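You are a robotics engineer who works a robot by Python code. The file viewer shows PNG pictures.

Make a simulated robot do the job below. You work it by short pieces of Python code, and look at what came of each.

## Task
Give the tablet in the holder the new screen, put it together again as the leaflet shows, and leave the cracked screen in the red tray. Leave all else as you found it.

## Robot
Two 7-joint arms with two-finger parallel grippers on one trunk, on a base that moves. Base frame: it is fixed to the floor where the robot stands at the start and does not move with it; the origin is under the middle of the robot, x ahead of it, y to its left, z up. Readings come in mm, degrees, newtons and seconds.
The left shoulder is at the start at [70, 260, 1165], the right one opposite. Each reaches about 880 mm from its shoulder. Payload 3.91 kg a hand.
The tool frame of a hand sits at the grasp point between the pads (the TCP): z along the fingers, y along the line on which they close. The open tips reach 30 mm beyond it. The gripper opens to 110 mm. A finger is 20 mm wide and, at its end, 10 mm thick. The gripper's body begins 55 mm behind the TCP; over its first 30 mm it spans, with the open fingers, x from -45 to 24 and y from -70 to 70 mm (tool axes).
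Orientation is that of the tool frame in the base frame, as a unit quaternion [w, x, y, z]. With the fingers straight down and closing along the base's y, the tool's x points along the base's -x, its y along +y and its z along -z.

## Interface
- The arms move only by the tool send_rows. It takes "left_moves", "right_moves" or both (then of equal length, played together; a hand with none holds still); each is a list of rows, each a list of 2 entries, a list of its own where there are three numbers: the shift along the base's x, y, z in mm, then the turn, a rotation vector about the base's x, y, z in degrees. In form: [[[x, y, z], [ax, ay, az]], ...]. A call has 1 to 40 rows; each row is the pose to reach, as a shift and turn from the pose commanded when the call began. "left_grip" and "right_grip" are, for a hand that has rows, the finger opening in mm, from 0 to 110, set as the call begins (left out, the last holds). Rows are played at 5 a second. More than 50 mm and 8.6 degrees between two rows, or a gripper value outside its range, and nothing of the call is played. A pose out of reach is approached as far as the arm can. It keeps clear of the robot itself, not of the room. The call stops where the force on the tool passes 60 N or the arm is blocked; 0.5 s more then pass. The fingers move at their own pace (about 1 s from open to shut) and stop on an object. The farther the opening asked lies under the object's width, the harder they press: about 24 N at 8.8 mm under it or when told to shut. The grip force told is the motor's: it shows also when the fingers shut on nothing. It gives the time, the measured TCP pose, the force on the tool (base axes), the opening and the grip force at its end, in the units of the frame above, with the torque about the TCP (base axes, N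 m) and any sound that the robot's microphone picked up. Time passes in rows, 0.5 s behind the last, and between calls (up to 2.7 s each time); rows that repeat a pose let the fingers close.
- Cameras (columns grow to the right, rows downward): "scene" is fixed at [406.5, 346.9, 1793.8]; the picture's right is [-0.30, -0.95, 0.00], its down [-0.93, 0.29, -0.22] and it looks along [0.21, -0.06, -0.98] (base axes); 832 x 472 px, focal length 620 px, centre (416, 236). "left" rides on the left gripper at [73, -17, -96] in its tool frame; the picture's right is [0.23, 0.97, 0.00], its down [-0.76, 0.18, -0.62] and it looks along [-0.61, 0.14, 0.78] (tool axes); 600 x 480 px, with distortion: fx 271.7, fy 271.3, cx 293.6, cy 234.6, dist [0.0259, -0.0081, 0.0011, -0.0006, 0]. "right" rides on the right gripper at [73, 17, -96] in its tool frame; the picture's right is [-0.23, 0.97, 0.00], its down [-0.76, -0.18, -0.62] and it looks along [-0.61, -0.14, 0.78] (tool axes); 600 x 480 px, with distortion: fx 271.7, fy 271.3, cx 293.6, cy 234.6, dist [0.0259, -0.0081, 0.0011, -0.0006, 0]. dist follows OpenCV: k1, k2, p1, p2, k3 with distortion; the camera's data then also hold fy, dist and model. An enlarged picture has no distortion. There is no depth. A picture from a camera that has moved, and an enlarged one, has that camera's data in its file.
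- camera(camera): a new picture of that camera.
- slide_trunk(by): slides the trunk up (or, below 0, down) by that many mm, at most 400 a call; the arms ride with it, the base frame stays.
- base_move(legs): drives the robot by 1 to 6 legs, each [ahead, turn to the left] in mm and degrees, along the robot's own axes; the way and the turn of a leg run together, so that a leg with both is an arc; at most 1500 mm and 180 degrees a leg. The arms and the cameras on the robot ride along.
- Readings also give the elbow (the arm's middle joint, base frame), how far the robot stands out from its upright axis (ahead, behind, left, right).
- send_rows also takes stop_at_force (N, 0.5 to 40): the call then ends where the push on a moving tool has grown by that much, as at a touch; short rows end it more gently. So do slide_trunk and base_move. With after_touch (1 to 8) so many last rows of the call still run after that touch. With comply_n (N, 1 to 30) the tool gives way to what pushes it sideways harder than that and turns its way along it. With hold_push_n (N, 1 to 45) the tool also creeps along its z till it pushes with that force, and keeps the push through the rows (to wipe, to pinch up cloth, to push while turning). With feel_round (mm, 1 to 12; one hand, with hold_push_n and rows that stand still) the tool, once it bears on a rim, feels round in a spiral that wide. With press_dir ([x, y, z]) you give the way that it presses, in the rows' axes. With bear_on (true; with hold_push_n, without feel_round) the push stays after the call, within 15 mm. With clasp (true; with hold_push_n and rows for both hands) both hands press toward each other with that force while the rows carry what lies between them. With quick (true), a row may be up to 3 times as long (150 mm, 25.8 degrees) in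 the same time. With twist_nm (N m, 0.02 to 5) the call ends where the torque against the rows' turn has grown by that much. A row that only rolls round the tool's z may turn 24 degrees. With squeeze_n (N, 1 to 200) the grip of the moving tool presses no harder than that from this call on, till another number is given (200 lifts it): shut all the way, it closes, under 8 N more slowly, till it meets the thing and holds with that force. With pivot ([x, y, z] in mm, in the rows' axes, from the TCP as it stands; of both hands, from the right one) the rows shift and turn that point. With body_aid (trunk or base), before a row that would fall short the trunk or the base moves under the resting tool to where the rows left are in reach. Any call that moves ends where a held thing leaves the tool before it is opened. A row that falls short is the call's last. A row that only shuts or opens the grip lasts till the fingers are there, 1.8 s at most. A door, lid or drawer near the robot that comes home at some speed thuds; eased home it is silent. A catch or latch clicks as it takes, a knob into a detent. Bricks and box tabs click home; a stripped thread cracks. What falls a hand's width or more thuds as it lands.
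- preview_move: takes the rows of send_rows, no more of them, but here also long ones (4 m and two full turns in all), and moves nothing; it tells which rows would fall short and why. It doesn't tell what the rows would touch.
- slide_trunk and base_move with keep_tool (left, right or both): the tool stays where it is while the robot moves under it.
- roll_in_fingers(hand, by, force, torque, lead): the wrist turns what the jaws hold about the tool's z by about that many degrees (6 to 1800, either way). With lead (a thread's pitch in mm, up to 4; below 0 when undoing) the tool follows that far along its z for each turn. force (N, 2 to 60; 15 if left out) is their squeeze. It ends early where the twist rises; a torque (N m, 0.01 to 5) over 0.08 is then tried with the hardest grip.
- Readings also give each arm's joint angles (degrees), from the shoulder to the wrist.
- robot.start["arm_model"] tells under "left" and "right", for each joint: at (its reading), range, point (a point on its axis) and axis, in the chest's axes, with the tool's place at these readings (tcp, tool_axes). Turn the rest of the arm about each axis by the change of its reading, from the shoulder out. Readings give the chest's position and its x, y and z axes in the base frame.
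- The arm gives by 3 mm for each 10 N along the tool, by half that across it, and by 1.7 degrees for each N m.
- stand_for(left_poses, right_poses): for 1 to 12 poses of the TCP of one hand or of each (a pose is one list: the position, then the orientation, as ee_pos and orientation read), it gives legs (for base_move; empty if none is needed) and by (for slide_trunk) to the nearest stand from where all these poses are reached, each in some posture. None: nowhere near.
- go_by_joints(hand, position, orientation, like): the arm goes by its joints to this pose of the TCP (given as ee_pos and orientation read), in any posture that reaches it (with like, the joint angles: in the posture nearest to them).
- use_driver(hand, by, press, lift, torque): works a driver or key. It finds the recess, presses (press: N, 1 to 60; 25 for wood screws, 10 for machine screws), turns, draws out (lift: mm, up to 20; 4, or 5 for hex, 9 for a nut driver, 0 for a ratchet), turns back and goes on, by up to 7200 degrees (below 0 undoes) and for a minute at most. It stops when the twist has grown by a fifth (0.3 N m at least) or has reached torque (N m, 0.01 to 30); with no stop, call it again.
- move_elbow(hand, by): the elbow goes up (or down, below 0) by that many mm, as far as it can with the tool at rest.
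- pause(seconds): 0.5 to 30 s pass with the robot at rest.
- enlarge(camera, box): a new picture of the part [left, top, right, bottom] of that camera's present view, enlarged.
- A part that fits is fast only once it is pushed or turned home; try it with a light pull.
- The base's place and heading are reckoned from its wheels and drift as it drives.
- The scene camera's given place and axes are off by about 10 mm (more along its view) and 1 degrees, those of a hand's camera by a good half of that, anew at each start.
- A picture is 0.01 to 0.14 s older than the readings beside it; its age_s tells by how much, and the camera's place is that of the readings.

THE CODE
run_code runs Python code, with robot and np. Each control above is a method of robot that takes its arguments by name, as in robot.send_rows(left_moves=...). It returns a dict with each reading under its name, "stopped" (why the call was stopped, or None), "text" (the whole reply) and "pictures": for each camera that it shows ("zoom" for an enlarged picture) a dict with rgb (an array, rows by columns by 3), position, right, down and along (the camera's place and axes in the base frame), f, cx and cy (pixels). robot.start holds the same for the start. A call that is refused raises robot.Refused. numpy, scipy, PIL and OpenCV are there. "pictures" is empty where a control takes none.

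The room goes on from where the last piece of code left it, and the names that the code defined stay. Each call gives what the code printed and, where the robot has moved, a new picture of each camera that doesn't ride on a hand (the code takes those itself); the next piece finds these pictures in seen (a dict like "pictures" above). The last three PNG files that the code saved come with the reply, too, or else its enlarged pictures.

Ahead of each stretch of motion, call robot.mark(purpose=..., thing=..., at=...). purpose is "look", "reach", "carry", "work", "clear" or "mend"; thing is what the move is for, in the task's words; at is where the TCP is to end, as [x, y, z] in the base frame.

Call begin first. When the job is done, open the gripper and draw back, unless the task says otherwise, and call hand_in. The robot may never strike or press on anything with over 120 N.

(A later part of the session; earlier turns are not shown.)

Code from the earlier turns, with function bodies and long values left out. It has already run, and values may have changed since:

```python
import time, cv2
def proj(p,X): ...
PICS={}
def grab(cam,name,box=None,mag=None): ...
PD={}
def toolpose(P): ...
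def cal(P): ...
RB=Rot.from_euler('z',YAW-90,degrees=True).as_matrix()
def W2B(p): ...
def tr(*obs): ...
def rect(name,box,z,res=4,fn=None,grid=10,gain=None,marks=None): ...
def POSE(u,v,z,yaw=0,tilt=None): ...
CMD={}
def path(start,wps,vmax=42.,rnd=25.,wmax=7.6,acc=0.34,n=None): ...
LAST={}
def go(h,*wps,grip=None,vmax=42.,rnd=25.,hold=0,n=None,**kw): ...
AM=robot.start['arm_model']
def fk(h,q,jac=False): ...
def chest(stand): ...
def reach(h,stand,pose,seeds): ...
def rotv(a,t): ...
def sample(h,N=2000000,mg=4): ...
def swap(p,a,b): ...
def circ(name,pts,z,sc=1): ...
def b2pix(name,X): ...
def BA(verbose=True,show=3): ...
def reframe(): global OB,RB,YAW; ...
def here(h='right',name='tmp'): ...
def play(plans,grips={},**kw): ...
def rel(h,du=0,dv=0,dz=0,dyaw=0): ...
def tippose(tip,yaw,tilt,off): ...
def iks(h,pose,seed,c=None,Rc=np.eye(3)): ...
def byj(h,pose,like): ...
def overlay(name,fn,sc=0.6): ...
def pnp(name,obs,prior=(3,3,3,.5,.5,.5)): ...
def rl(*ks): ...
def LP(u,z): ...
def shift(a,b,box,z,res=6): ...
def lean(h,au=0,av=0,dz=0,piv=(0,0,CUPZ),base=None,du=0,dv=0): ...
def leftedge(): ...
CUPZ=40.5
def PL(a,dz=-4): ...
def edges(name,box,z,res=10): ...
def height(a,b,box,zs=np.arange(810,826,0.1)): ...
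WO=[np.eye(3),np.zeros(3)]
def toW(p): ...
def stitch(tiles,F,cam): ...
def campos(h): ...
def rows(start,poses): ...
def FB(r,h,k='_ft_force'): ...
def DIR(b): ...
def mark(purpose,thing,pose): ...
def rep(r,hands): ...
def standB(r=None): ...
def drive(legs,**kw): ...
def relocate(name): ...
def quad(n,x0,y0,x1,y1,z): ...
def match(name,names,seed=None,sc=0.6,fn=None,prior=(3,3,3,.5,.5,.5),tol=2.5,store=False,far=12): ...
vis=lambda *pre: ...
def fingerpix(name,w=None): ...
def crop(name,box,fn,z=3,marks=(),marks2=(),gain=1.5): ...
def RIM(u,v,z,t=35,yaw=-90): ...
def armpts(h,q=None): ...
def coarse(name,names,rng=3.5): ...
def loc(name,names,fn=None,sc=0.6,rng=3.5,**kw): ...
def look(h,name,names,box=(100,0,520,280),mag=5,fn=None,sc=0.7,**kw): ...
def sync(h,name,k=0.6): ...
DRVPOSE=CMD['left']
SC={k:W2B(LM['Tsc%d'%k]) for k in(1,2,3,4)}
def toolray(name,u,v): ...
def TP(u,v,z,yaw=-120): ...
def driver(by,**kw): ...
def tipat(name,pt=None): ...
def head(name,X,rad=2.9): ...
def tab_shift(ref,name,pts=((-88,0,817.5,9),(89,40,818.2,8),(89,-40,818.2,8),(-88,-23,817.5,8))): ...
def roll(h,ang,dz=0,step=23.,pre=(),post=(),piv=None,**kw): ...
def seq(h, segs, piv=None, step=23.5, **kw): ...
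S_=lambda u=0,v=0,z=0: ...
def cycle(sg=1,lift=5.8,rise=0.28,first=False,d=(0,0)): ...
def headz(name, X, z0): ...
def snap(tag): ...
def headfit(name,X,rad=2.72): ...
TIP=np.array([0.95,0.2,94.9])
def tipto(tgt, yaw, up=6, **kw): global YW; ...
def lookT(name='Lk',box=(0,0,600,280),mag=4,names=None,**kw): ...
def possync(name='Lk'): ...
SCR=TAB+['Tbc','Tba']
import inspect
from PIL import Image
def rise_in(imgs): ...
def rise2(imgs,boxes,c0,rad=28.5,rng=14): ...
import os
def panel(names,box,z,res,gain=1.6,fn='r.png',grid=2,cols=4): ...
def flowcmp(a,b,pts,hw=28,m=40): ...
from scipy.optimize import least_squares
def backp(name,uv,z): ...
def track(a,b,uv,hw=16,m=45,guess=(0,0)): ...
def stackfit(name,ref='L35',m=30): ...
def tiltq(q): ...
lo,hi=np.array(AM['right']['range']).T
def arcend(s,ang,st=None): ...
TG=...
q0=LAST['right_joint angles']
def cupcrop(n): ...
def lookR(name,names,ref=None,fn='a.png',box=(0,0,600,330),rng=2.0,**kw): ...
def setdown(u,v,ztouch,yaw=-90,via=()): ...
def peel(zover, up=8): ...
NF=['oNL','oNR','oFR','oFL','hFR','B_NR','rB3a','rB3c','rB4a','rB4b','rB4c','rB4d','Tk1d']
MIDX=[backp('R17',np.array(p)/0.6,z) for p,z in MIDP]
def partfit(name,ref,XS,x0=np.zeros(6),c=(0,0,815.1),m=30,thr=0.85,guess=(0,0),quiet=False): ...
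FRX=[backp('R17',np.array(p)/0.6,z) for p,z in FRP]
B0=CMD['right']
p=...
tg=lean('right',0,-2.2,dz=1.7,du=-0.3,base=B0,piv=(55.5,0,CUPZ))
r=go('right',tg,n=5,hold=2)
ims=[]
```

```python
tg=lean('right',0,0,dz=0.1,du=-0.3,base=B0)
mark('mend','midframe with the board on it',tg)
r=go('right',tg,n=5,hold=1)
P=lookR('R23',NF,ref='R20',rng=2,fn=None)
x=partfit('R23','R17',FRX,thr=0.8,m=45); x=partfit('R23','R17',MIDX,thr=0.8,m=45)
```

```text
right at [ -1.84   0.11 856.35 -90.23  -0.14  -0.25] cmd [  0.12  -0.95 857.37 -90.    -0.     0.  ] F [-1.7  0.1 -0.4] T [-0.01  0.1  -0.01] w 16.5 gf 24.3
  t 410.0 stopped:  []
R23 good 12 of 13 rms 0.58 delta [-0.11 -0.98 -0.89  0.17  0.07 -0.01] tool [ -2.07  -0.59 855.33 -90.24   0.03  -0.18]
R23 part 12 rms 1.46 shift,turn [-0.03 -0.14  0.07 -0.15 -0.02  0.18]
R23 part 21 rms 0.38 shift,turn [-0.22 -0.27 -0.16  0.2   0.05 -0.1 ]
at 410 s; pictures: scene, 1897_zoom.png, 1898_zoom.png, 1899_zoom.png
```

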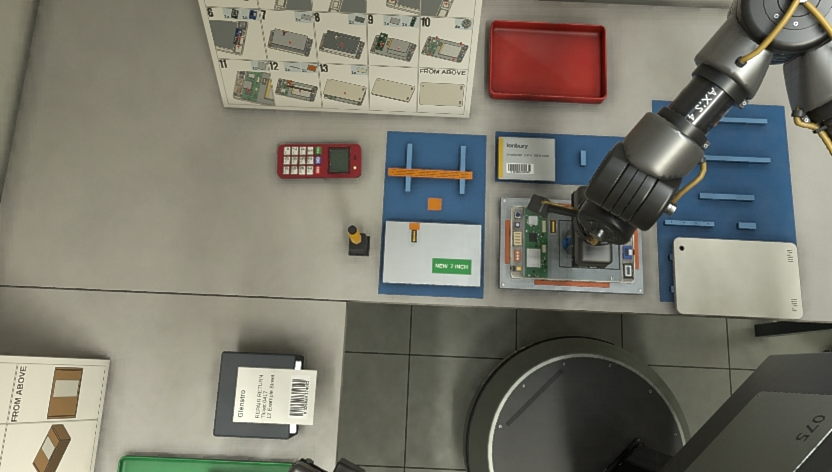

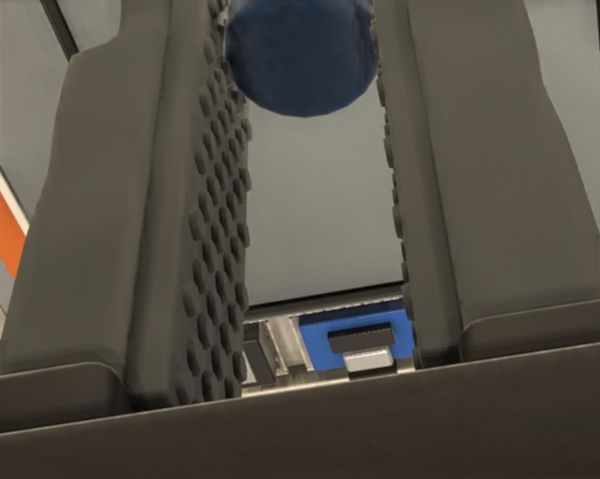

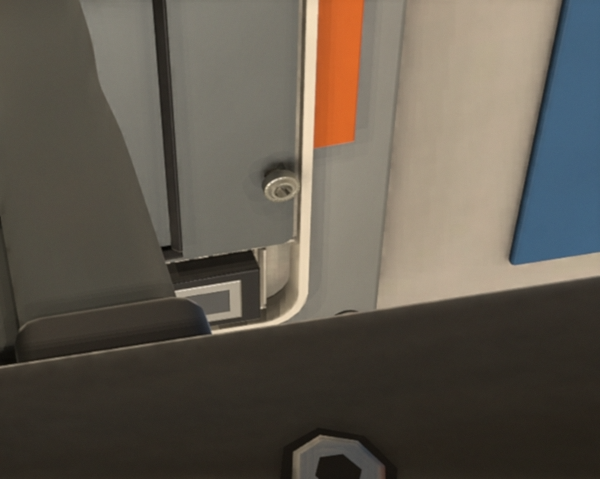

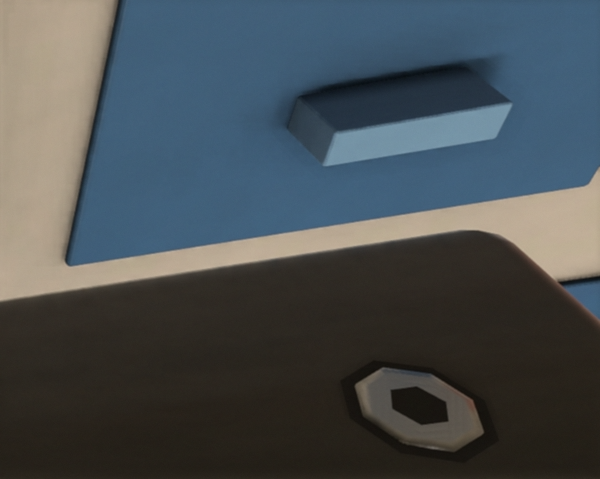

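```python
print(AM['left']['range']); loL,hiL=np.array(AM['left']['range']).T
for hd in(20,15):
    st=(179.4,-390.5,hd,1174); o=[]
    for k,p in [('drv',POSE(-345,-15,895.5,-60)),('drvhi',POSE(-345,-15,958,-60))]+[('s%d'%i,TP(*SC[i],-150)) for i in SC]+[('rib',POSE(-289,110,839,-90)),('plug',POSE(-224,60,831,-90)),('ribin',POSE(-34,-10,847,-90))]:
        q,e,pt=reach('left',st,p,[[109,30,-118,120,-65,4,40]]); o.append('%s %.0f/%.0f/%.0f'%(k,e,np.minimum(q-loL,hiL-q)[:6].min(),q[6]))
    print(hd,' | '.join(o))
    o=[]
    for k,p in TG.items():
        q,e,pt=reach('right',st,POSE(*p,-90),[q0,[105,28,-120,110,-63,2,-60]]); o.append('%s %.0f/%.0f/%.0f'%(k,e,np.minimum(q-lo,hi-q)[:6].min(),q[6]))
    print('  right',' | '.join(o))
```

```text
[[-66.0, 170.0], [-23.0, 147.0], [-147.0, 147.0], [2.0, 144.0], [-84.0, 84.0], [-115.0, 115.0], [-172.0, 172.0]]
20 drv 0/16/63 | drvhi 0/11/63 | s1 0/20/12 | s2 0/18/30 | s3 0/15/22 | s4 0/18/43 | rib 0/22/29 | plug 0/22/45 | ribin 0/19/82
  right batt 0/18/-53 | mid 0/15/-55 | B12 0/3/-91 | B23 0/16/-84 | C56 0/21/-94 | tray 49/7/-106 | trayhi 45/6/-110 | new 97/8/-77
15 drv 0/15/64 | drvhi 0/9/64 | s1 0/20/16 | s2 0/12/35 | s3 0/20/27 | s4 0/19/48 | rib 0/22/33 | plug 0/22/48 | ribin 0/19/86
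  right batt 0/12/-58 | mid 0/9/-60 | B12 26/5/-90 | B23 0/8/-89 | C56 0/21/-96 | tray 70/8/-102 | trayhi 66/8/-103 | new 123/9/-81
at 410 s; pictures: none, as the robot has not moved
```

```python
CUPGRIP=toolpose(PICS['R23'])
w=[rel('right',0,0,42),POSE(215,100,950,-70)]
mark('clear','suction cup',w[-1])
p=[CMD['right']]*2+path(CMD['right'],w,42.,12.)
r=play({'right':p},{'right':40})
mark('mend','screwdriver',POSE(-276,25,895,-60))
r=drive([[0,-23]])
P=grab('left','L38',box=[0,0,600,330],mag=4); P['w']=LAST['left_grip_width']; overlay('L38','a.png',0.6)
```

```text
right at [142.08  67.01 934.03 -76.66  -0.45  -1.02] cmd [215. 100. 950. -70.  -0.   0.] F [ 0.3 -0.1  0.5] T [ 0.03  0.02 -0.02] w 39.7 gf 0.1
  t 413.1 stopped:  ['right hand out of reach, approached as far as the arm can: row 9 (row 9: joint 3, 4 at its end (1 is at the shoulder); short by 40.0 mm and 3.0 degrees)']
left at [-275.61 -160.48 1001.44  -47.87   -0.01    0.2 ] cmd [-275.61 -160.48 1001.44  -48.32    0.     -0.  ] F [-0.3  0.4  1.1] T [-0.03 -0.02  0.  ] w 92.2 gf 0.2
right at [324.93  44.27 932.02 -99.88  -0.9   -0.38] cmd [324.93  44.27 932.02 -93.4   -0.     0.  ] F [-0.2  0.6 -0.4] T [0.   0.   0.02] w 39.7 gf 0.1
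  t 415.1 stopped:  []
stand [ 177.25 -391.8    21.79]
at 415 s; pictures: scene, a.png
```

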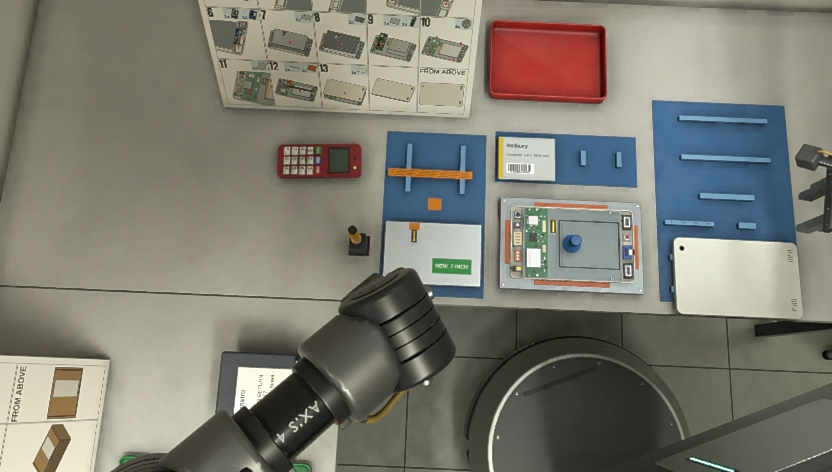

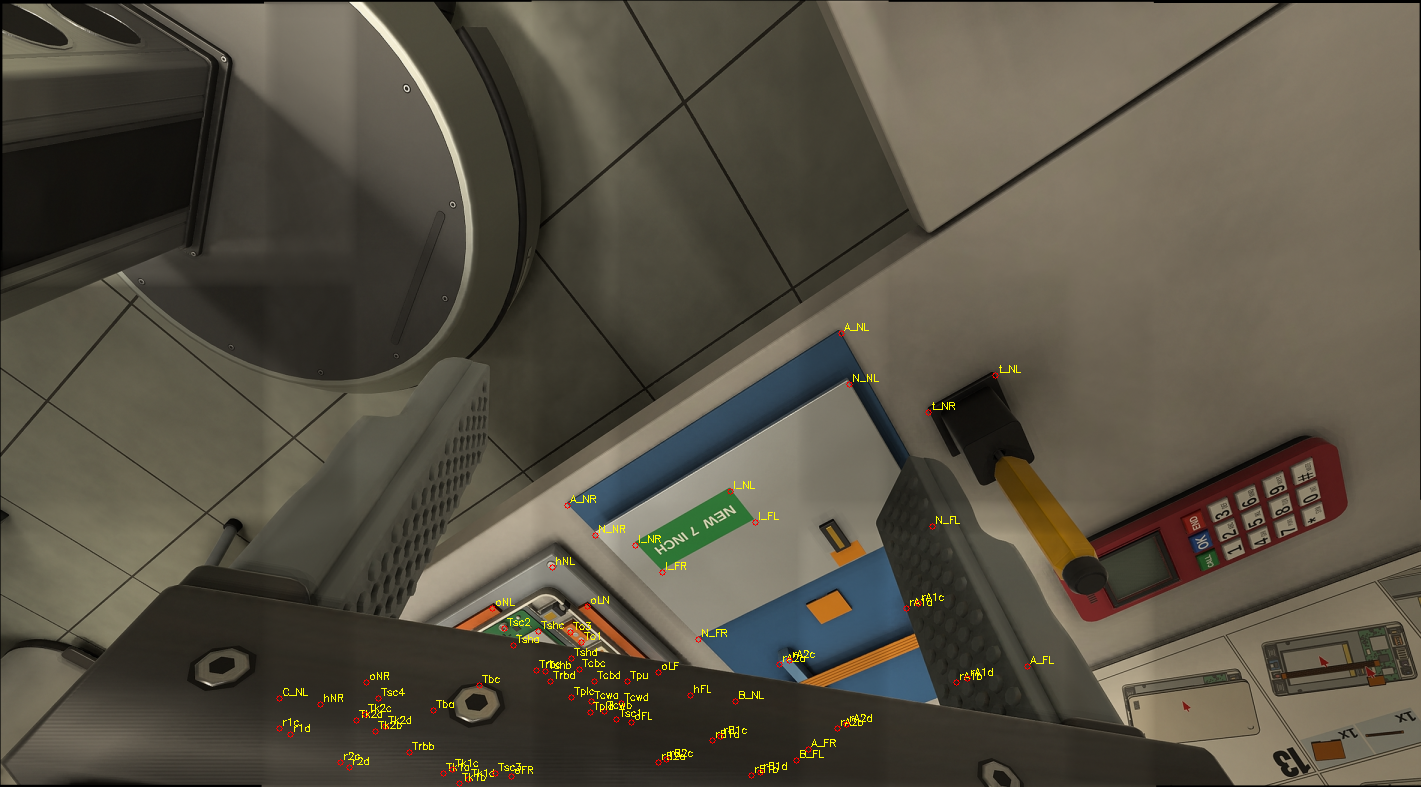

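```python
R_,t_=campos('right'); CMD['right']=(t_,R_)
match('L38',['A_NL','A_NR','N_NL','N_NR','N_FR','l_NL','l_NR','l_FL','l_FR','hNL','t_NL','t_NR','oNL','oLN'],seed={'A_NL':(839,331),'A_NR':(567,505),'N_FR':(699,640),'l_NL':(731,489),'hNL':(551,565)},prior=(10,10,2,.3,.3,2))
relocate('L38')
tg=POSE(-283,21,897,-60)
mark('reach','screwdriver',DRVPOSE)
r=go('left',POSE(-272,-20,935,-57),tg,rnd=40,grip=40)
P=grab('left','L39',box=[0,0,600,330],mag=4); P['w']=LAST['left_grip_width']; overlay('L39','a.png',0.6)
```

```text
L38 good 13 of 14 rms 0.5 delta [-1.13  1.99  1.29 -0.   -0.16 -0.19] tool [-276.27 -158.63 1002.84  -48.05   -0.01    0.05]
odometry turned by -0.19 stand [ 175.83 -391.44   21.6 ]
left at [-283.32   21.16  895.13  -60.06    0.11    0.18] cmd [-283.   21.  897.  -60.    0.    0.] F [-0.4  0.6  0.9] T [ 0.03 -0.01 -0.01] w 39.6 gf 0.0
  t 416.9 stopped:  []
at 417 s; pictures: scene, a.png
```

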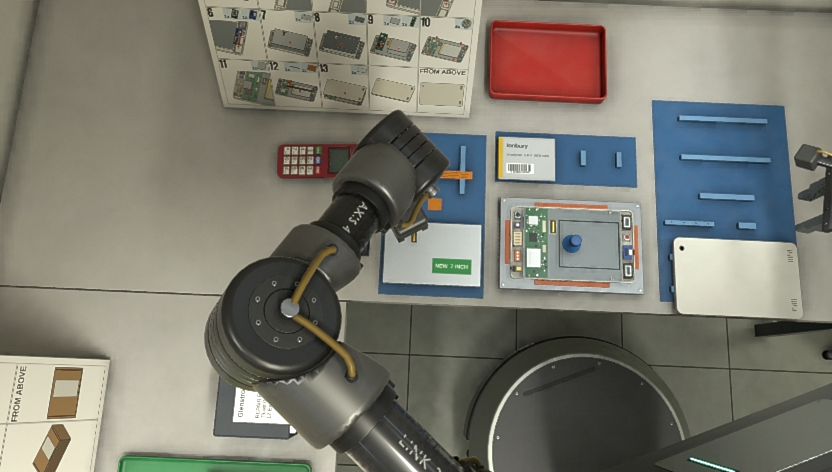

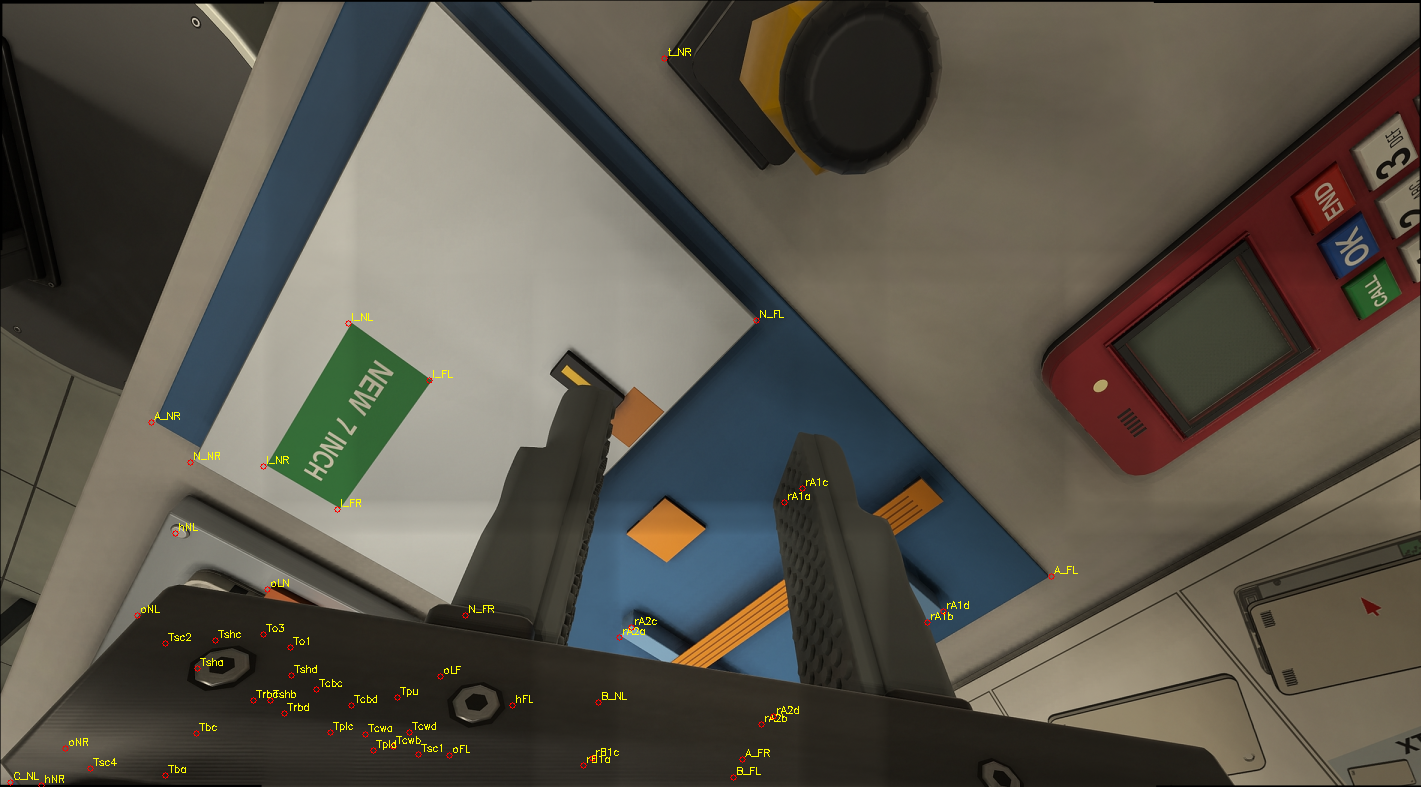

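```python
loc('L39',['t_NR','N_FL','l_NL','l_FL','l_NR','l_FR','A_NR','A_FL','N_NR','hNL'],rng=2,prior=(3,3,3,.2,.2,.3))
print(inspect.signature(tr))
for z in(929,931,933):
    print(z,backp('L39',np.array([868,84])/0.6,z).round(1),backp('L38',np.array([1088,579])/0.6,z).round(1))
a=rect('L39',(-362,-30,-328,4),931,16,'t_.png',grid=5,gain=2.5,marks=[(-345,-14.9)]); a=np.array(Image.open('t_.png'))
b=rect('L38',(-362,-30,-328,4),931,16,'t_.png',grid=5,gain=2.5,marks=[(-345,-14.9)]); b=np.array(Image.open('t_.png')); os.remove('t_.png')
Image.fromarray(np.hstack([a,b])).save('r.png')
```

```text
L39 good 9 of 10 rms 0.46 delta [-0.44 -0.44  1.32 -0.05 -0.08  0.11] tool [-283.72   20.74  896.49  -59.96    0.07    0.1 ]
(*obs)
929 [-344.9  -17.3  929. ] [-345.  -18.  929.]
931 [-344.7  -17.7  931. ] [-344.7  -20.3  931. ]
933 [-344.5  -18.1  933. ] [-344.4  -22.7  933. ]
at 417 s; pictures: r.png
```

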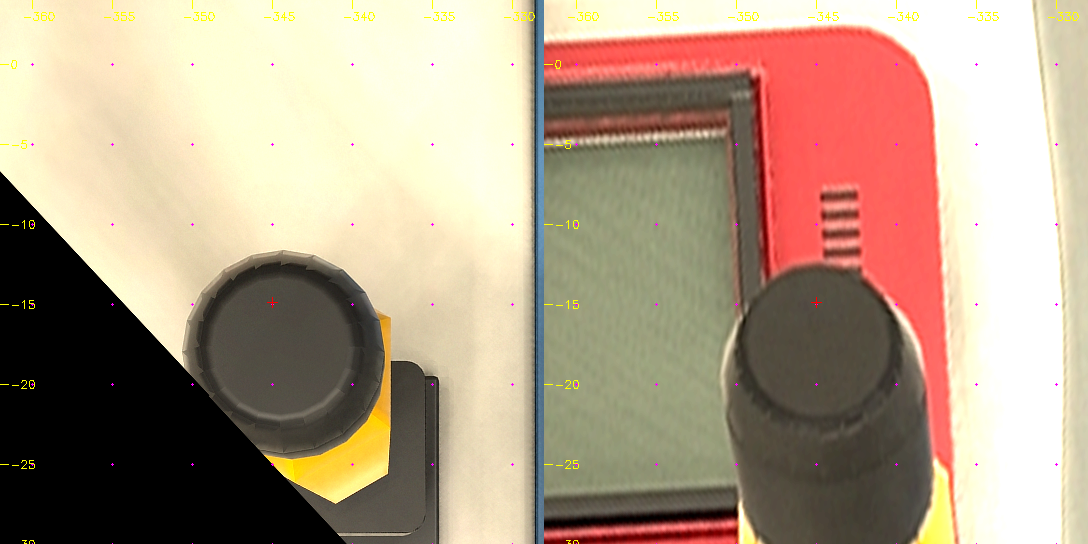

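```python
sync('left','L39')
r=go('left',POSE(-345.2,-15.6,895.5,-60),vmax=30)
r=play({'left':[CMD['left']]*5},{'left':0})
mark('carry','screwdriver',TP(*(SC[2]+[0,0,5]),-285))
r=go('left',rel('left',0.2,0.6,52),vmax=22)
P=grab('left','L40',box=[0,0,600,330],mag=4); P['w']=LAST['left_grip_width']
def tipcrop(n):
    P=PICS[n]; k=P['f']/271.7; x,y=P['cx']+(296-293.6)*k,P['cy']+(160-234.6)*k; return cv2.resize(np.clip(P['rgb'][int(round(y-30*k)):int(round(y+30*k)),int(round(x-20*k)):int(round(x+20*k))]*1.6,0,255).astype(np.uint8),(480,720),interpolation=cv2.INTER_CUBIC)
Image.fromarray(np.hstack([tipcrop('L31'),tipcrop('L40')])).save('c.png'); print(tipat('L40'))
```

```text
left at [-346.28  -16.56  893.9   -59.96    0.25    0.12] cmd [-345.2  -15.6  895.5  -60.     0.     0. ] F [ 0.1  0.8 -0.1] T [-0.    0.01  0.02] w 39.6 gf 0.0
  t 418.3 stopped:  []
left at [-346.45  -16.28  893.67  -59.95    0.32    0.12] cmd [-345.2  -15.6  895.5  -60.     0.     0. ] F [0.7 1.  0.3] T [ 0.03  0.01 -0.01] w 13.5 gf 24.1
  t 419.9 stopped:  []
left at [-346.22  -15.23  946.61  -60.01    0.22    0.2 ] cmd [-345.   -15.   947.5  -60.     0.     0. ] F [-0.4 -0.  -0.3] T [-0.01  0.01 -0.01] w 13.5 gf 24.2
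  t 421.3 stopped:  []
[-347.46  -15.16  851.72]
at 421 s; pictures: scene, c.png
```

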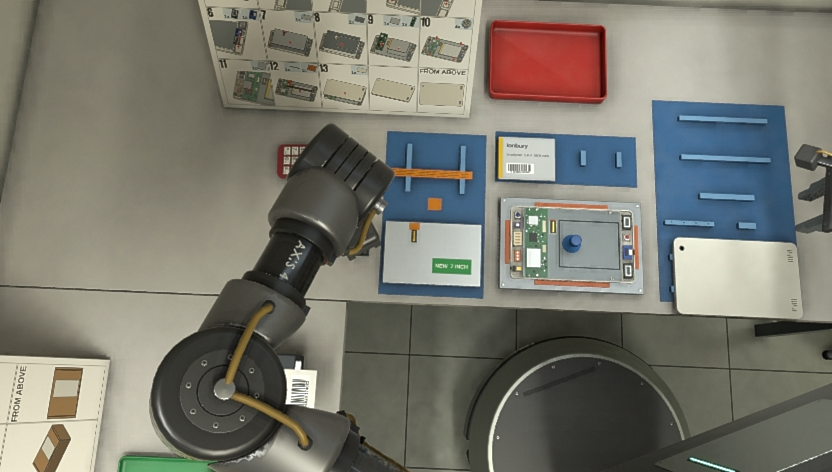

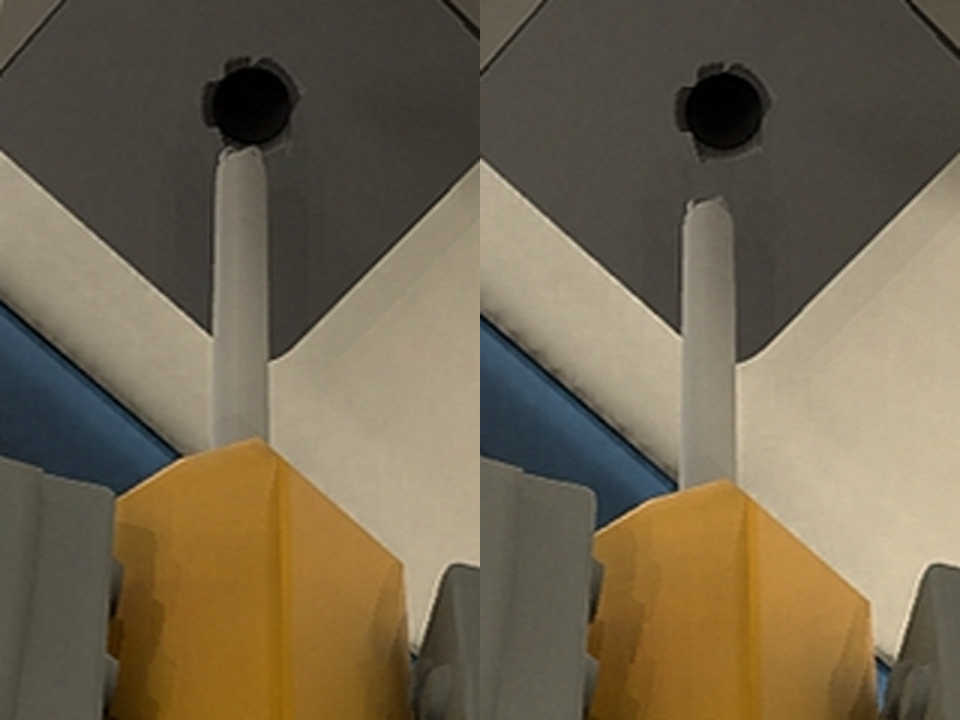

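```python
def toolpix(name,X):
    R,t=toolpose(PICS[name]); return proj(cal(PICS[name]),t+np.atleast_2d(X)@R.T)
PD.pop('L31',None); PD.pop('L40',None)
TIP0=TIP.copy()
a=PICS['L31']['rgb']; b=PICS['L40']['rgb']
Image.fromarray(np.clip(np.hstack([cv2.resize(x[520:1160,1040:1320],None,fx=2,fy=2,interpolation=cv2.INTER_CUBIC) for x in(a,b)])*1.6,0,255).astype(np.uint8)).save('c.png')
for z in(94.9,47,0,-28): print(z,toolpix('L31',[0.95,0.2,z]).round(1))
for p,hw in[((1173,563),11),((1178,657),14),((1172,1005),26)]:
    print(p,track('L31','L40',p,hw=hw,m=25))
```

```text
94.9 [[1167.2  567.5]]
47 [[1167.2  688.2]]
0 [[1167.3  876.9]]
-28 [[1167.4 1053.3]]
(1173, 563) (array([1169.74,  564.81]), 0.8597018718719482)
(1178, 657) (array([1173.73,  670.46]), 0.9544622302055359)
(1172, 1005) (array([1169.17, 1009.3 ]), 0.9669814705848694)
at 421 s; pictures: c.png
```

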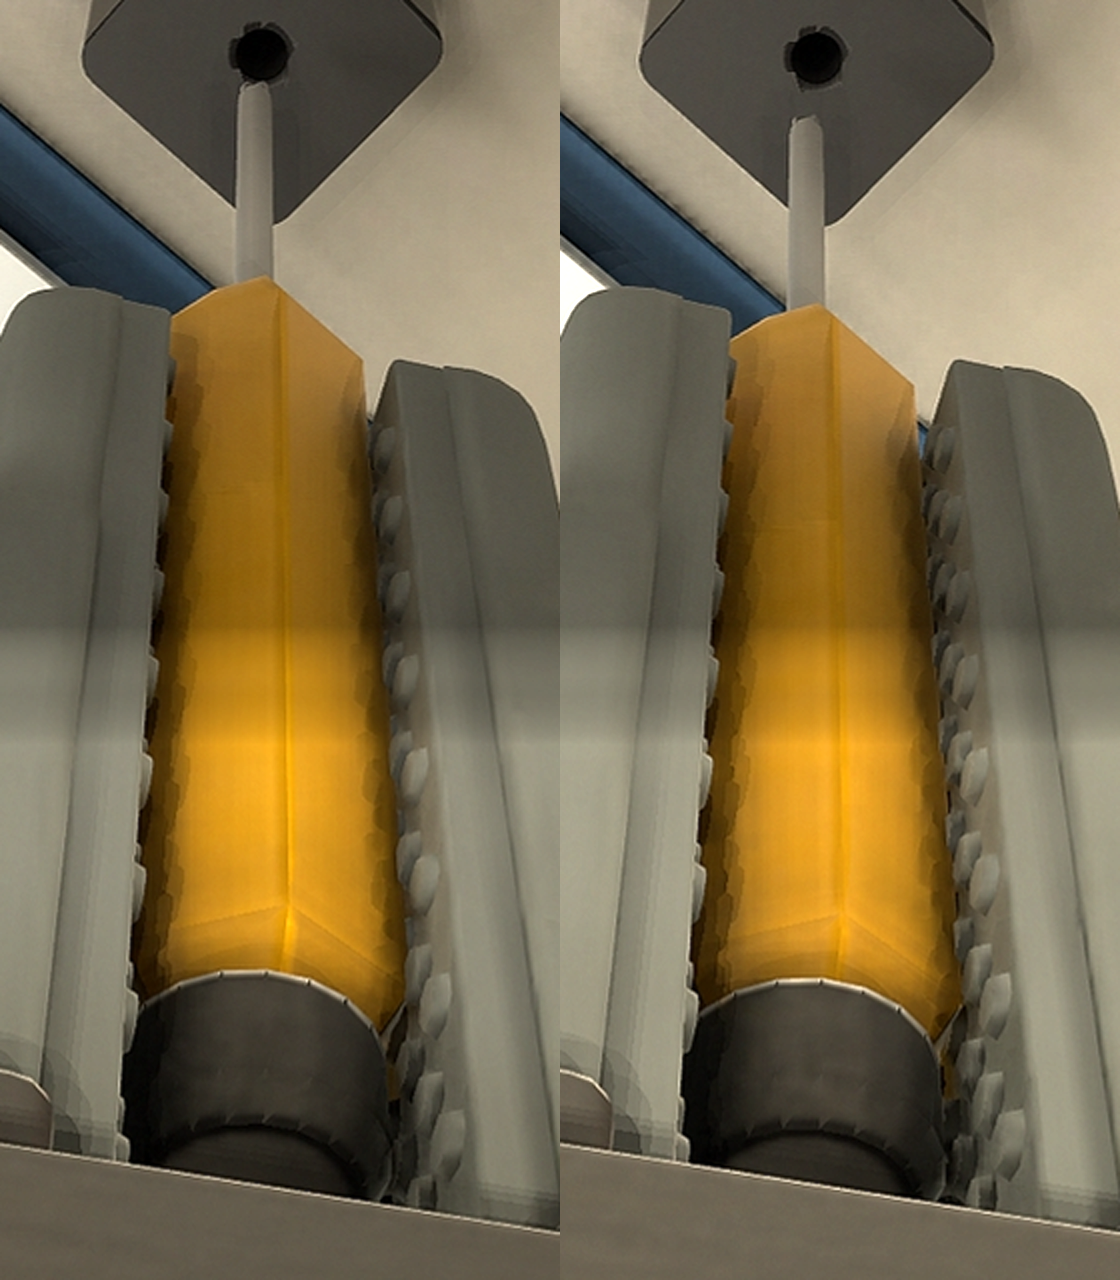

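```python
from scipy.optimize import brentq
pts=[]
for x0,row in[(2.0,561),(8.3,657),(7.0,1005),(5.5,1082)]:
    z=brentq(lambda z: toolpix('L31',[x0,0.2,z])[0][1]-row,-60,120); pts.append([x0,0.2,z])
pts=np.array(pts); print(pts.round(1))
obs=np.array([[-4.5,17.0],[-4.3,13.5],[-2.8,4.3],[-2.5,2.0]])
def f_(x):
    Q=pts.copy(); Q[:,0]+=x[0]+x[1]*(pts[:,2]-94.9)/100; Q[:,2]+=x[2]; Q[:,1]+=x[3]+x[4]*(pts[:,2]-94.9)/100
    return np.r_[(toolpix('L31',Q)-toolpix('L31',pts)-obs).ravel(),x[2]*0.3]
s=least_squares(f_,np.zeros(5)); print(s.x.round(2),s.fun.round(1))
TIP=TIP0+np.array([s.x[0],s.x[3],s.x[2]]); print(TIP)
```

```text
[[  2.    0.2  95.4]
 [  8.3   0.2  42.2]
 [  7.    0.2 -27.7]
 [  5.5   0.2 -35.8]]
[-3.4  -1.99  0.46 -0.05 -0.02] [-0.1 -0.1  0.1  0.1 -0.  -0.3  0.   0.2  0.1]
[-2.45  0.15 95.36]
at 421 s; pictures: none, as the robot has not moved
```

```python
YW=-60
SU={k:SC[k]+[0,0,1.4] for k in SC}
def headpos(name,X,rad=2.72):
    P=PICS[name]; C=W2B(cal(P)['position']); w=np.array(X[:2])-C[:2]; w/=np.linalg.norm(w); n=np.array([-w[1],w[0]])
    g=cv2.GaussianBlur(P['rgb'][...,0].astype(np.float32),(0,0),0.7); a=np.radians(np.linspace(-115,115,47)); dirs=-np.outer(np.cos(a),w)+np.outer(np.sin(a),n)
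    A,Bn=np.meshgrid(np.arange(-1.3,1.31,0.05),np.arange(-1.3,1.31,0.05)); cs=np.array(X[:2])+A.reshape(-1,1)*w+Bn.reshape(-1,1)*n
    def ring(rr):
        pts=(cs[:,None]+rr*dirs[None]).reshape(-1,2); uv=b2pix(name,np.c_[pts,np.full(len(pts),X[2])]).astype(np.float32).reshape(len(cs),-1,2)
        return cv2.remap(g,uv[...,0],uv[...,1],cv2.INTER_LINEAR)
    s=(ring(rad-0.2)-ring(rad+0.2)).mean(1); i=s.argmax(); print('head',cs[i].round(2),round(float(s[i]),1)); return np.r_[cs[i],X[2]]
def screwview(k,X=None,fn='r.png'):
    X=SU[k] if X is None else X
    h=headpos('Lk',X); t=tipat('Lk'); rect('Lk',(X[0]-5,X[1]-5,X[0]+5,X[1]+5),X[2],50,fn,grid=2,marks=[h,t],gain=1.2); print('head - tip',(h-t).round(2)); return h,t
SCR=[n for n in SCR if n not in('Tba','Tbc') and not n.startswith('Tsc')]; print(SCR)
tg=SU[2]+[0,0,5]
mark('mend','screw 2 of the board',TP(*tg,-285))
r=tipto(tg,-285,up=8,quick=True)
P=lookT(); h,t=screwview(2)
```

```text
['Tshd', 'Tshb', 'Tsha', 'Tshc', 'Tcwd', 'Tcwb', 'Tcwa', 'Tcbd', 'Tcbc', 'To1', 'To3', 'Tpu', 'Tk1d', 'Tk1b', 'Tk1a', 'Tk1c', 'Tk2d', 'Tk2b', 'Tk2a', 'Tk2c']
left at [-55.63 -54.55 918.29  75.24  -0.05  -0.31] cmd [-55.07 -54.99 919.46  75.    -0.    -0.  ] F [-0.4  0.8  0. ] T [-0.01  0.04  0.02] w 13.5 gf 24.2
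  t 424.9 stopped:  []
[114.8, 8.0, -121.1, 125.4, -54.0, 5.6, -104.2]
Lk good 11 of 12 rms 0.68 delta [-0.28 -0.56  0.67  0.   -0.01 -0.06] tool [-55.9  -55.02 918.95  75.18  -0.05  -0.32]
tip [-57.78 -54.62 823.58]
head [-57.57 -54.3 ] 79.6
head - tip [ 0.21  0.32 -4.48]
at 425 s; pictures: scene, r.png
```

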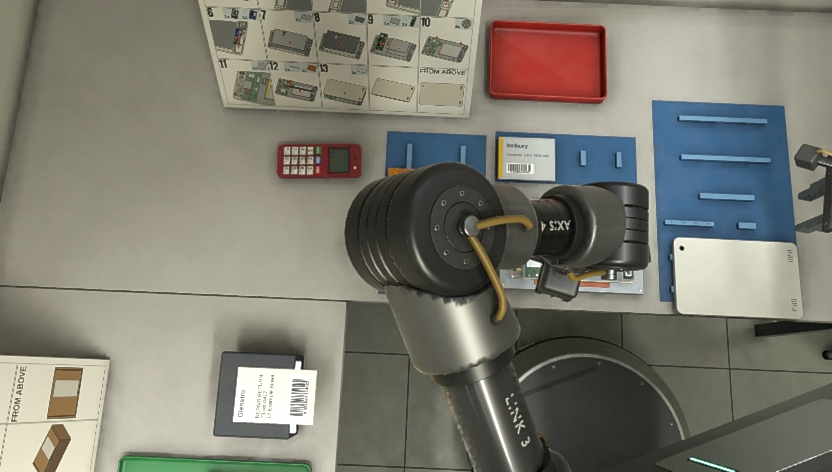

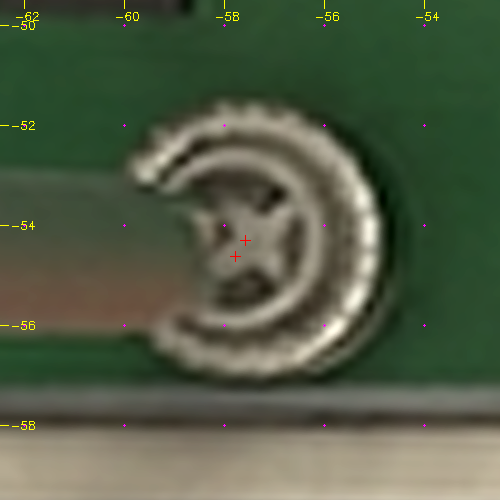

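```python
def engage(h,t,over=2.7):
    possync(); d=h-t; D=-d[2]+1.6+over
    r=seq('left',[S_(d[0],d[1],-D*0.15),S_(z=-D*0.25),S_(z=-D*0.25),S_(z=-D*0.2),S_(z=-D*0.15)])
    lookT(); print('depth',round(h[2]-tipat('Lk')[2],2),'off',(tipat('Lk')-h)[:2].round(2)); return r
a=snap('over'); r=engage(h,t); b=snap('in'); Image.fromarray(np.hstack([a,b])).save('s.png')
```

```text
left at [-55.91 -52.97 914.29  75.2   -0.08  -0.16] cmd [-55.16 -54.79 910.16  75.    -0.    -0.  ] F [-0.6 -0.8  8.9] T [-0.11  0.05  0.  ] w 13.5 gf 23.5
  t 426.0 stopped:  []
Lk good 11 of 12 rms 0.73 delta [ 0.82 -1.55 -0.11 -0.03 -0.01 -0.09] tool [-55.07 -54.44 914.17  75.11  -0.1   -0.17]
tip [-57.21 -54.13 818.8 ]
depth 0.3 off [0.37 0.17]
at 426 s; pictures: scene, s.png
```

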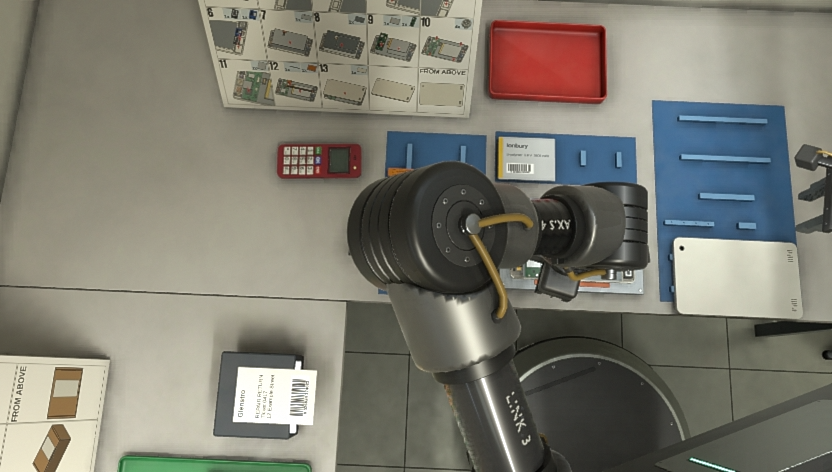

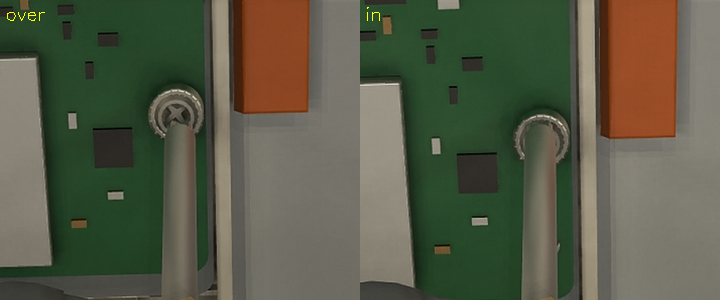

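```python
TIP=TIP+np.array([0.5,0,0]); t=tipat('Lk'); d=h-t; print(d)
r=seq('left',[S_(z=2.5),S_(z=2.7),S_(d[0],d[1],0),S_(z=-1.7),S_(z=-2),S_(z=-1.5)])
lookT(); print('depth',round(h[2]-tipat('Lk')[2],2),'off',(tipat('Lk')-h)[:2].round(2)); c=snap('in 2'); Image.fromarray(np.hstack([a,b,c])).save('s.png')
```

```text
[-0.85 -0.04  0.3 ]
left at [-55.89 -54.48 912.75  75.31  -0.17   0.27] cmd [-56.01 -54.83 910.16  75.    -0.    -0.  ] F [-2.4 -0.4  7.1] T [ 0.01  0.14 -0.03] w 13.5 gf 23.6
  t 427.5 stopped:  []
Lk good 11 of 12 rms 0.64 delta [ 0.07 -0.01 -0.11  0.   -0.01 -0.06] tool [-55.8  -54.4  912.63  75.25  -0.16   0.26]
tip [-58.17 -54.32 817.27]
depth 1.83 off [-0.6  -0.02]
at 427 s; pictures: scene, s.png
```

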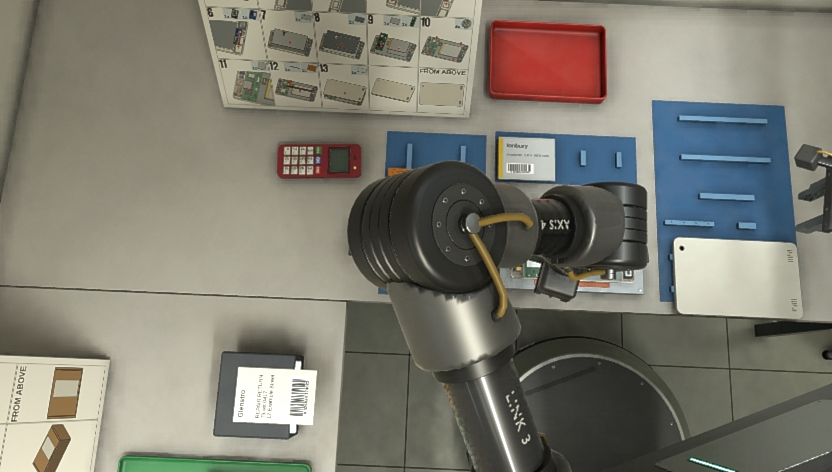

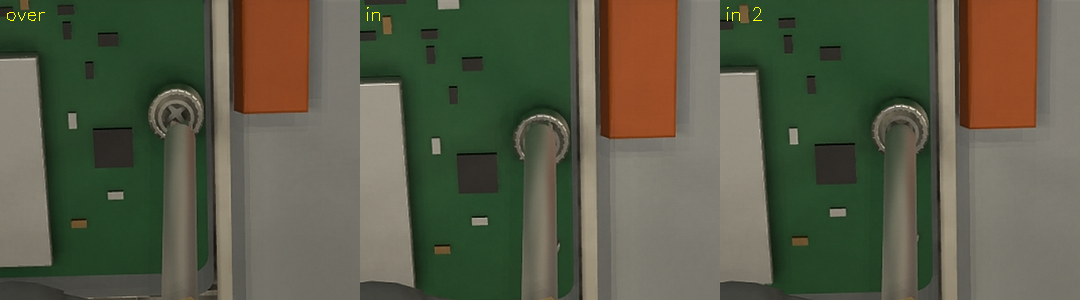

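```python
TIP=TIP+np.array([0.45,0,0])
r=seq('left',[S_(-0.25,0,0.3),('r',255,0.1),S_(z=3.3),S_(z=3.5)]); YW=-30
P=lookT(); screwview(2,fn='r2.png'); print(r['left_joint angles'])
possync(); tg=SU[1]+[0,0,4]
mark('mend','screw 1 of the board',TP(*tg,-285))
r=tipto(tg,-285,up=6,quick=True)
P=lookT(); h,t=screwview(1)
Image.fromarray(np.hstack([np.array(Image.open('r2.png')),np.array(Image.open('r.png'))])).save('r.png'); os.remove('r2.png')
```

```text
left at [-58.45 -55.88 918.19 -29.89  -0.05  -0.16] cmd [-58.37 -55.96 917.36 -30.    -0.     0.  ] F [ 0.3 -0.1 -0.2] T [ 0.   -0.01  0.  ] w 13.5 gf 23.9
  t 430.8 stopped:  []
Lk good 10 of 13 rms 1.1 delta [ 0.09  0.4   0.4   0.02  0.04 -0.35] tool [-58.   -55.58 918.61 -30.23  -0.03  -0.12]
tip [-57.18 -54.25 823.25]
head [-57.42 -54.15] 77.8
head - tip [-0.24  0.1  -4.15]
[108.8, 11.2, -112.9, 125.4, -63.9, 4.6, 149.8]
left at [-56.64  55.06 917.55  75.25  -0.23   0.2 ] cmd [-56.06  54.39 918.48  75.    -0.    -0.  ] F [ 0.1 -0.5 -0.7] T [-0.01 -0.   -0.01] w 13.5 gf 23.6
  t 434.3 stopped:  []
[115.6, -0.1, -129.2, 100.4, -47.8, 18.9, -118.0]
Lk good 11 of 12 rms 0.71 delta [ 0.84 -0.21  0.05 -0.02 -0.   -0.32] tool [-55.78  55.24 917.6   74.93  -0.25   0.2 ]
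tip [-57.6   55.06 822.24]
head [-57.65  54.68] 78.0
head - tip [-0.05 -0.38 -3.12]
at 434 s; pictures: scene, r.png
```

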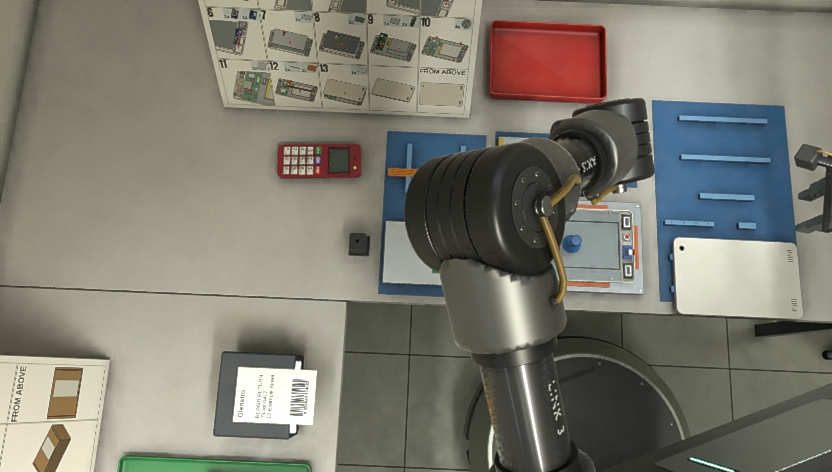

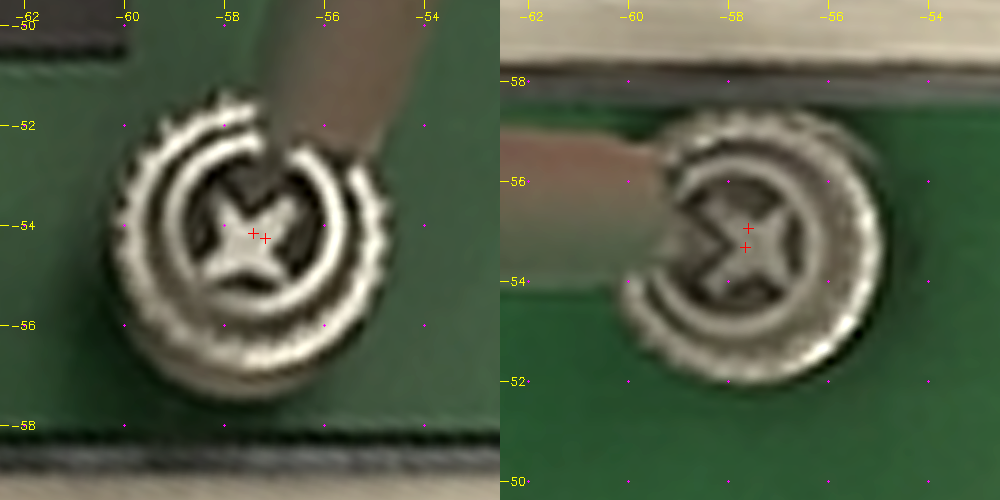

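```python
r=engage(h,t)
dep=h[2]-tipat('Lk')[2]
if dep>1.1:
    r=seq('left',[('r',265,0.1),S_(z=3.3),S_(z=3.5)]); YW=-20
    P=lookT(); screwview(1,fn='r2.png'); print(r['left_joint angles'])
    possync(); tg=SU[3]+[0,0,4]
    mark('mend','screw 3 of the midframe',TP(*tg,-285))
    r=tipto(tg,-285,up=6,quick=True)
    P=lookT(); h,t=screwview(3)
    Image.fromarray(np.hstack([np.array(Image.open('r2.png')),np.array(Image.open('r.png'))])).save('r.png'); os.remove('r2.png')
else: Image.fromarray(snap('in')).save('s.png')
```

```text
left at [-56.15  53.9  911.96  75.11  -0.22   0.13] cmd [-56.16  54.44 910.18  75.    -0.    -0.  ] F [ 0.  -1.   3.3] T [-0.03 -0.   -0.01] w 13.5 gf 23.7
  t 435.4 stopped:  []
Lk good 11 of 11 rms 0.73 delta [ 0.54  0.56  0.6  -0.02  0.   -0.18] tool [-55.61  54.67 912.56  74.93  -0.24   0.13]
tip [-57.32  54.51 817.2 ]
depth 1.92 off [ 0.33 -0.17]
left at [-58.72  53.39 917.7  -19.86   0.18   0.18] cmd [-58.02  53.22 917.08 -20.    -0.     0.  ] F [-0.2 -0.1 -1.2] T [-0.   -0.02  0.02] w 13.5 gf 23.8
  t 438.9 stopped:  []
Lk good 15 of 15 rms 0.96 delta [ 0.31 -0.55 -0.44 -0.02 -0.06 -0.16] tool [-58.11  52.78 917.25 -20.01   0.16   0.12]
tip [-57.94  54.51 821.89]
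head [-57.52  54.93] 83.0
head - tip [ 0.42  0.41 -2.77]
[104.8, 6.3, -110.8, 98.7, -69.0, 11.4, 140.3]
left at [ 64.    55.39 918.45  75.24  -0.08  -0.04] cmd [ 63.98  54.38 917.66  75.    -0.    -0.  ] F [-0.  -0.2 -0.3] T [-0.02 -0.04  0.02] w 13.5 gf 23.9
  t 442.4 stopped:  []
[114.1, -13.7, -121.6, 94.1, -51.2, 20.9, -108.1]
Lk good 11 of 14 rms 1.33 delta [ 0.46 -1.29 -0.45  0.03  0.   -0.07] tool [ 64.46  54.23 918.01  75.17  -0.05  -0.03]
tip [ 63.02  54.39 822.64]
head [62.19 54.78] 57.4
head - tip [-0.83  0.4  -4.34]
at 442 s; pictures: scene, r.png
```

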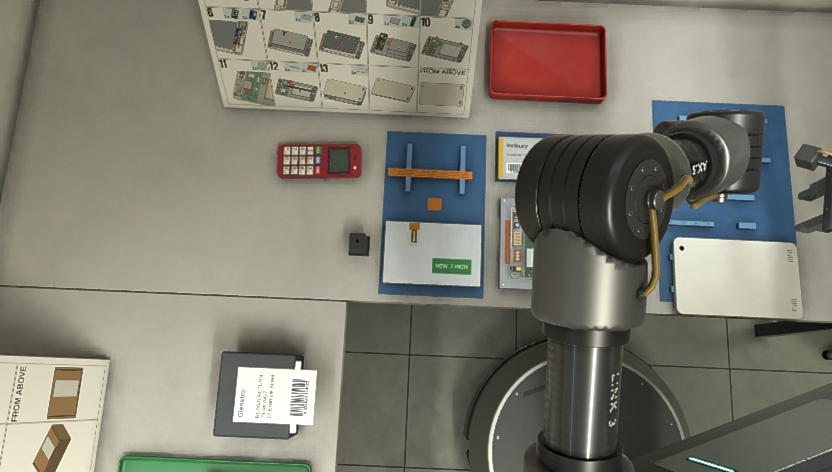

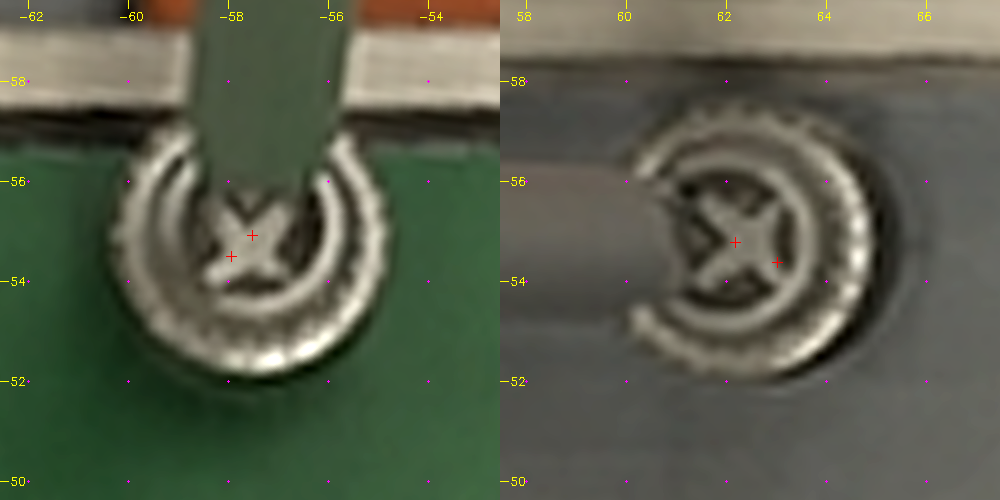

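```python
def backoff(k,h,t,ang,nxt,nyaw,nname):
    global YW
    r=engage(h,t,over=3.2); dep=h[2]-tipat('Lk')[2]
    if dep<1.1: Image.fromarray(snap('in')).save('s.png'); return h,t
    r=seq('left',[('r',ang,0.1),S_(z=3.4),S_(z=3.6)]); YW+=ang
    P=lookT(); screwview(k,fn='r2.png'); print(r['left_joint angles']); possync()
    if nxt is None: return h,t
    tg=SU[nxt]+[0,0,4]; mark('mend',nname,TP(*tg,nyaw))
    r=tipto(tg,nyaw,up=6,quick=True)
    P=lookT(); h,t=screwview(nxt)
    Image.fromarray(np.hstack([np.array(Image.open('r2.png')),np.array(Image.open('r.png'))])).save('r.png'); os.remove('r2.png'); return h,t
h,t=backoff(3,h,t,235,4,-300,'screw 4 of the midframe')
```

```text
left at [ 63.75  54.33 911.79  75.32   0.02  -0.16] cmd [ 63.68  54.54 908.86  75.    -0.    -0.  ] F [ 1.2 -0.4  9.1] T [ 0.01 -0.05  0.01] w 13.5 gf 24.3
  t 443.6 stopped:  []
Lk good 11 of 14 rms 1.35 delta [-0.09 -0.34 -0.19  0.04  0.01 -0.12] tool [ 63.65  54.2  911.61  75.2    0.05  -0.16]
tip [ 62.42  54.53 816.24]
depth 2.06 off [ 0.23 -0.26]
left at [ 60.23  53.59 916.35 -49.83   0.06   0.28] cmd [ 61.14  53.7  915.96 -50.     0.     0.  ] F [-0.2  0.  -0.4] T [0.   0.   0.01] w 13.5 gf 23.8
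  t 446.6 stopped:  []
Lk good 8 of 8 rms 1.42 delta [ 0.81  0.24 -0.55  0.01 -0.02 -0.14] tool [ 61.23  53.73 915.82 -49.97   0.07   0.26]
tip [ 61.86  54.93 820.45]
head [62.48 54.87] 74.8
head - tip [ 0.63 -0.05 -2.15]
[102.7, -9.1, -105.6, 91.0, -72.3, 12.2, 118.7]
left at [ 62.76 -54.42 915.96  59.99  -0.15  -0.07] cmd [ 63.76 -55.21 917.63  60.    -0.    -0.  ] F [-0.1  0.3 -0.3] T [ 0.03 -0.01  0.01] w 13.5 gf 23.6
  t 450.0 stopped:  []
[119.9, -12.2, -120.3, 119.3, -44.7, 9.7, -104.5]
Lk good 9 of 12 rms 1.24 delta [ 1.49 -1.39  1.16 -0.05  0.01 -0.05] tool [ 64.25 -55.83 917.12  59.95  -0.2   -0.05]
tip [ 62.96 -55.54 821.75]
head [ 62.67 -54.52] 57.5
head - tip [-0.29  1.02 -3.48]
at 450 s; pictures: scene, r.png
```

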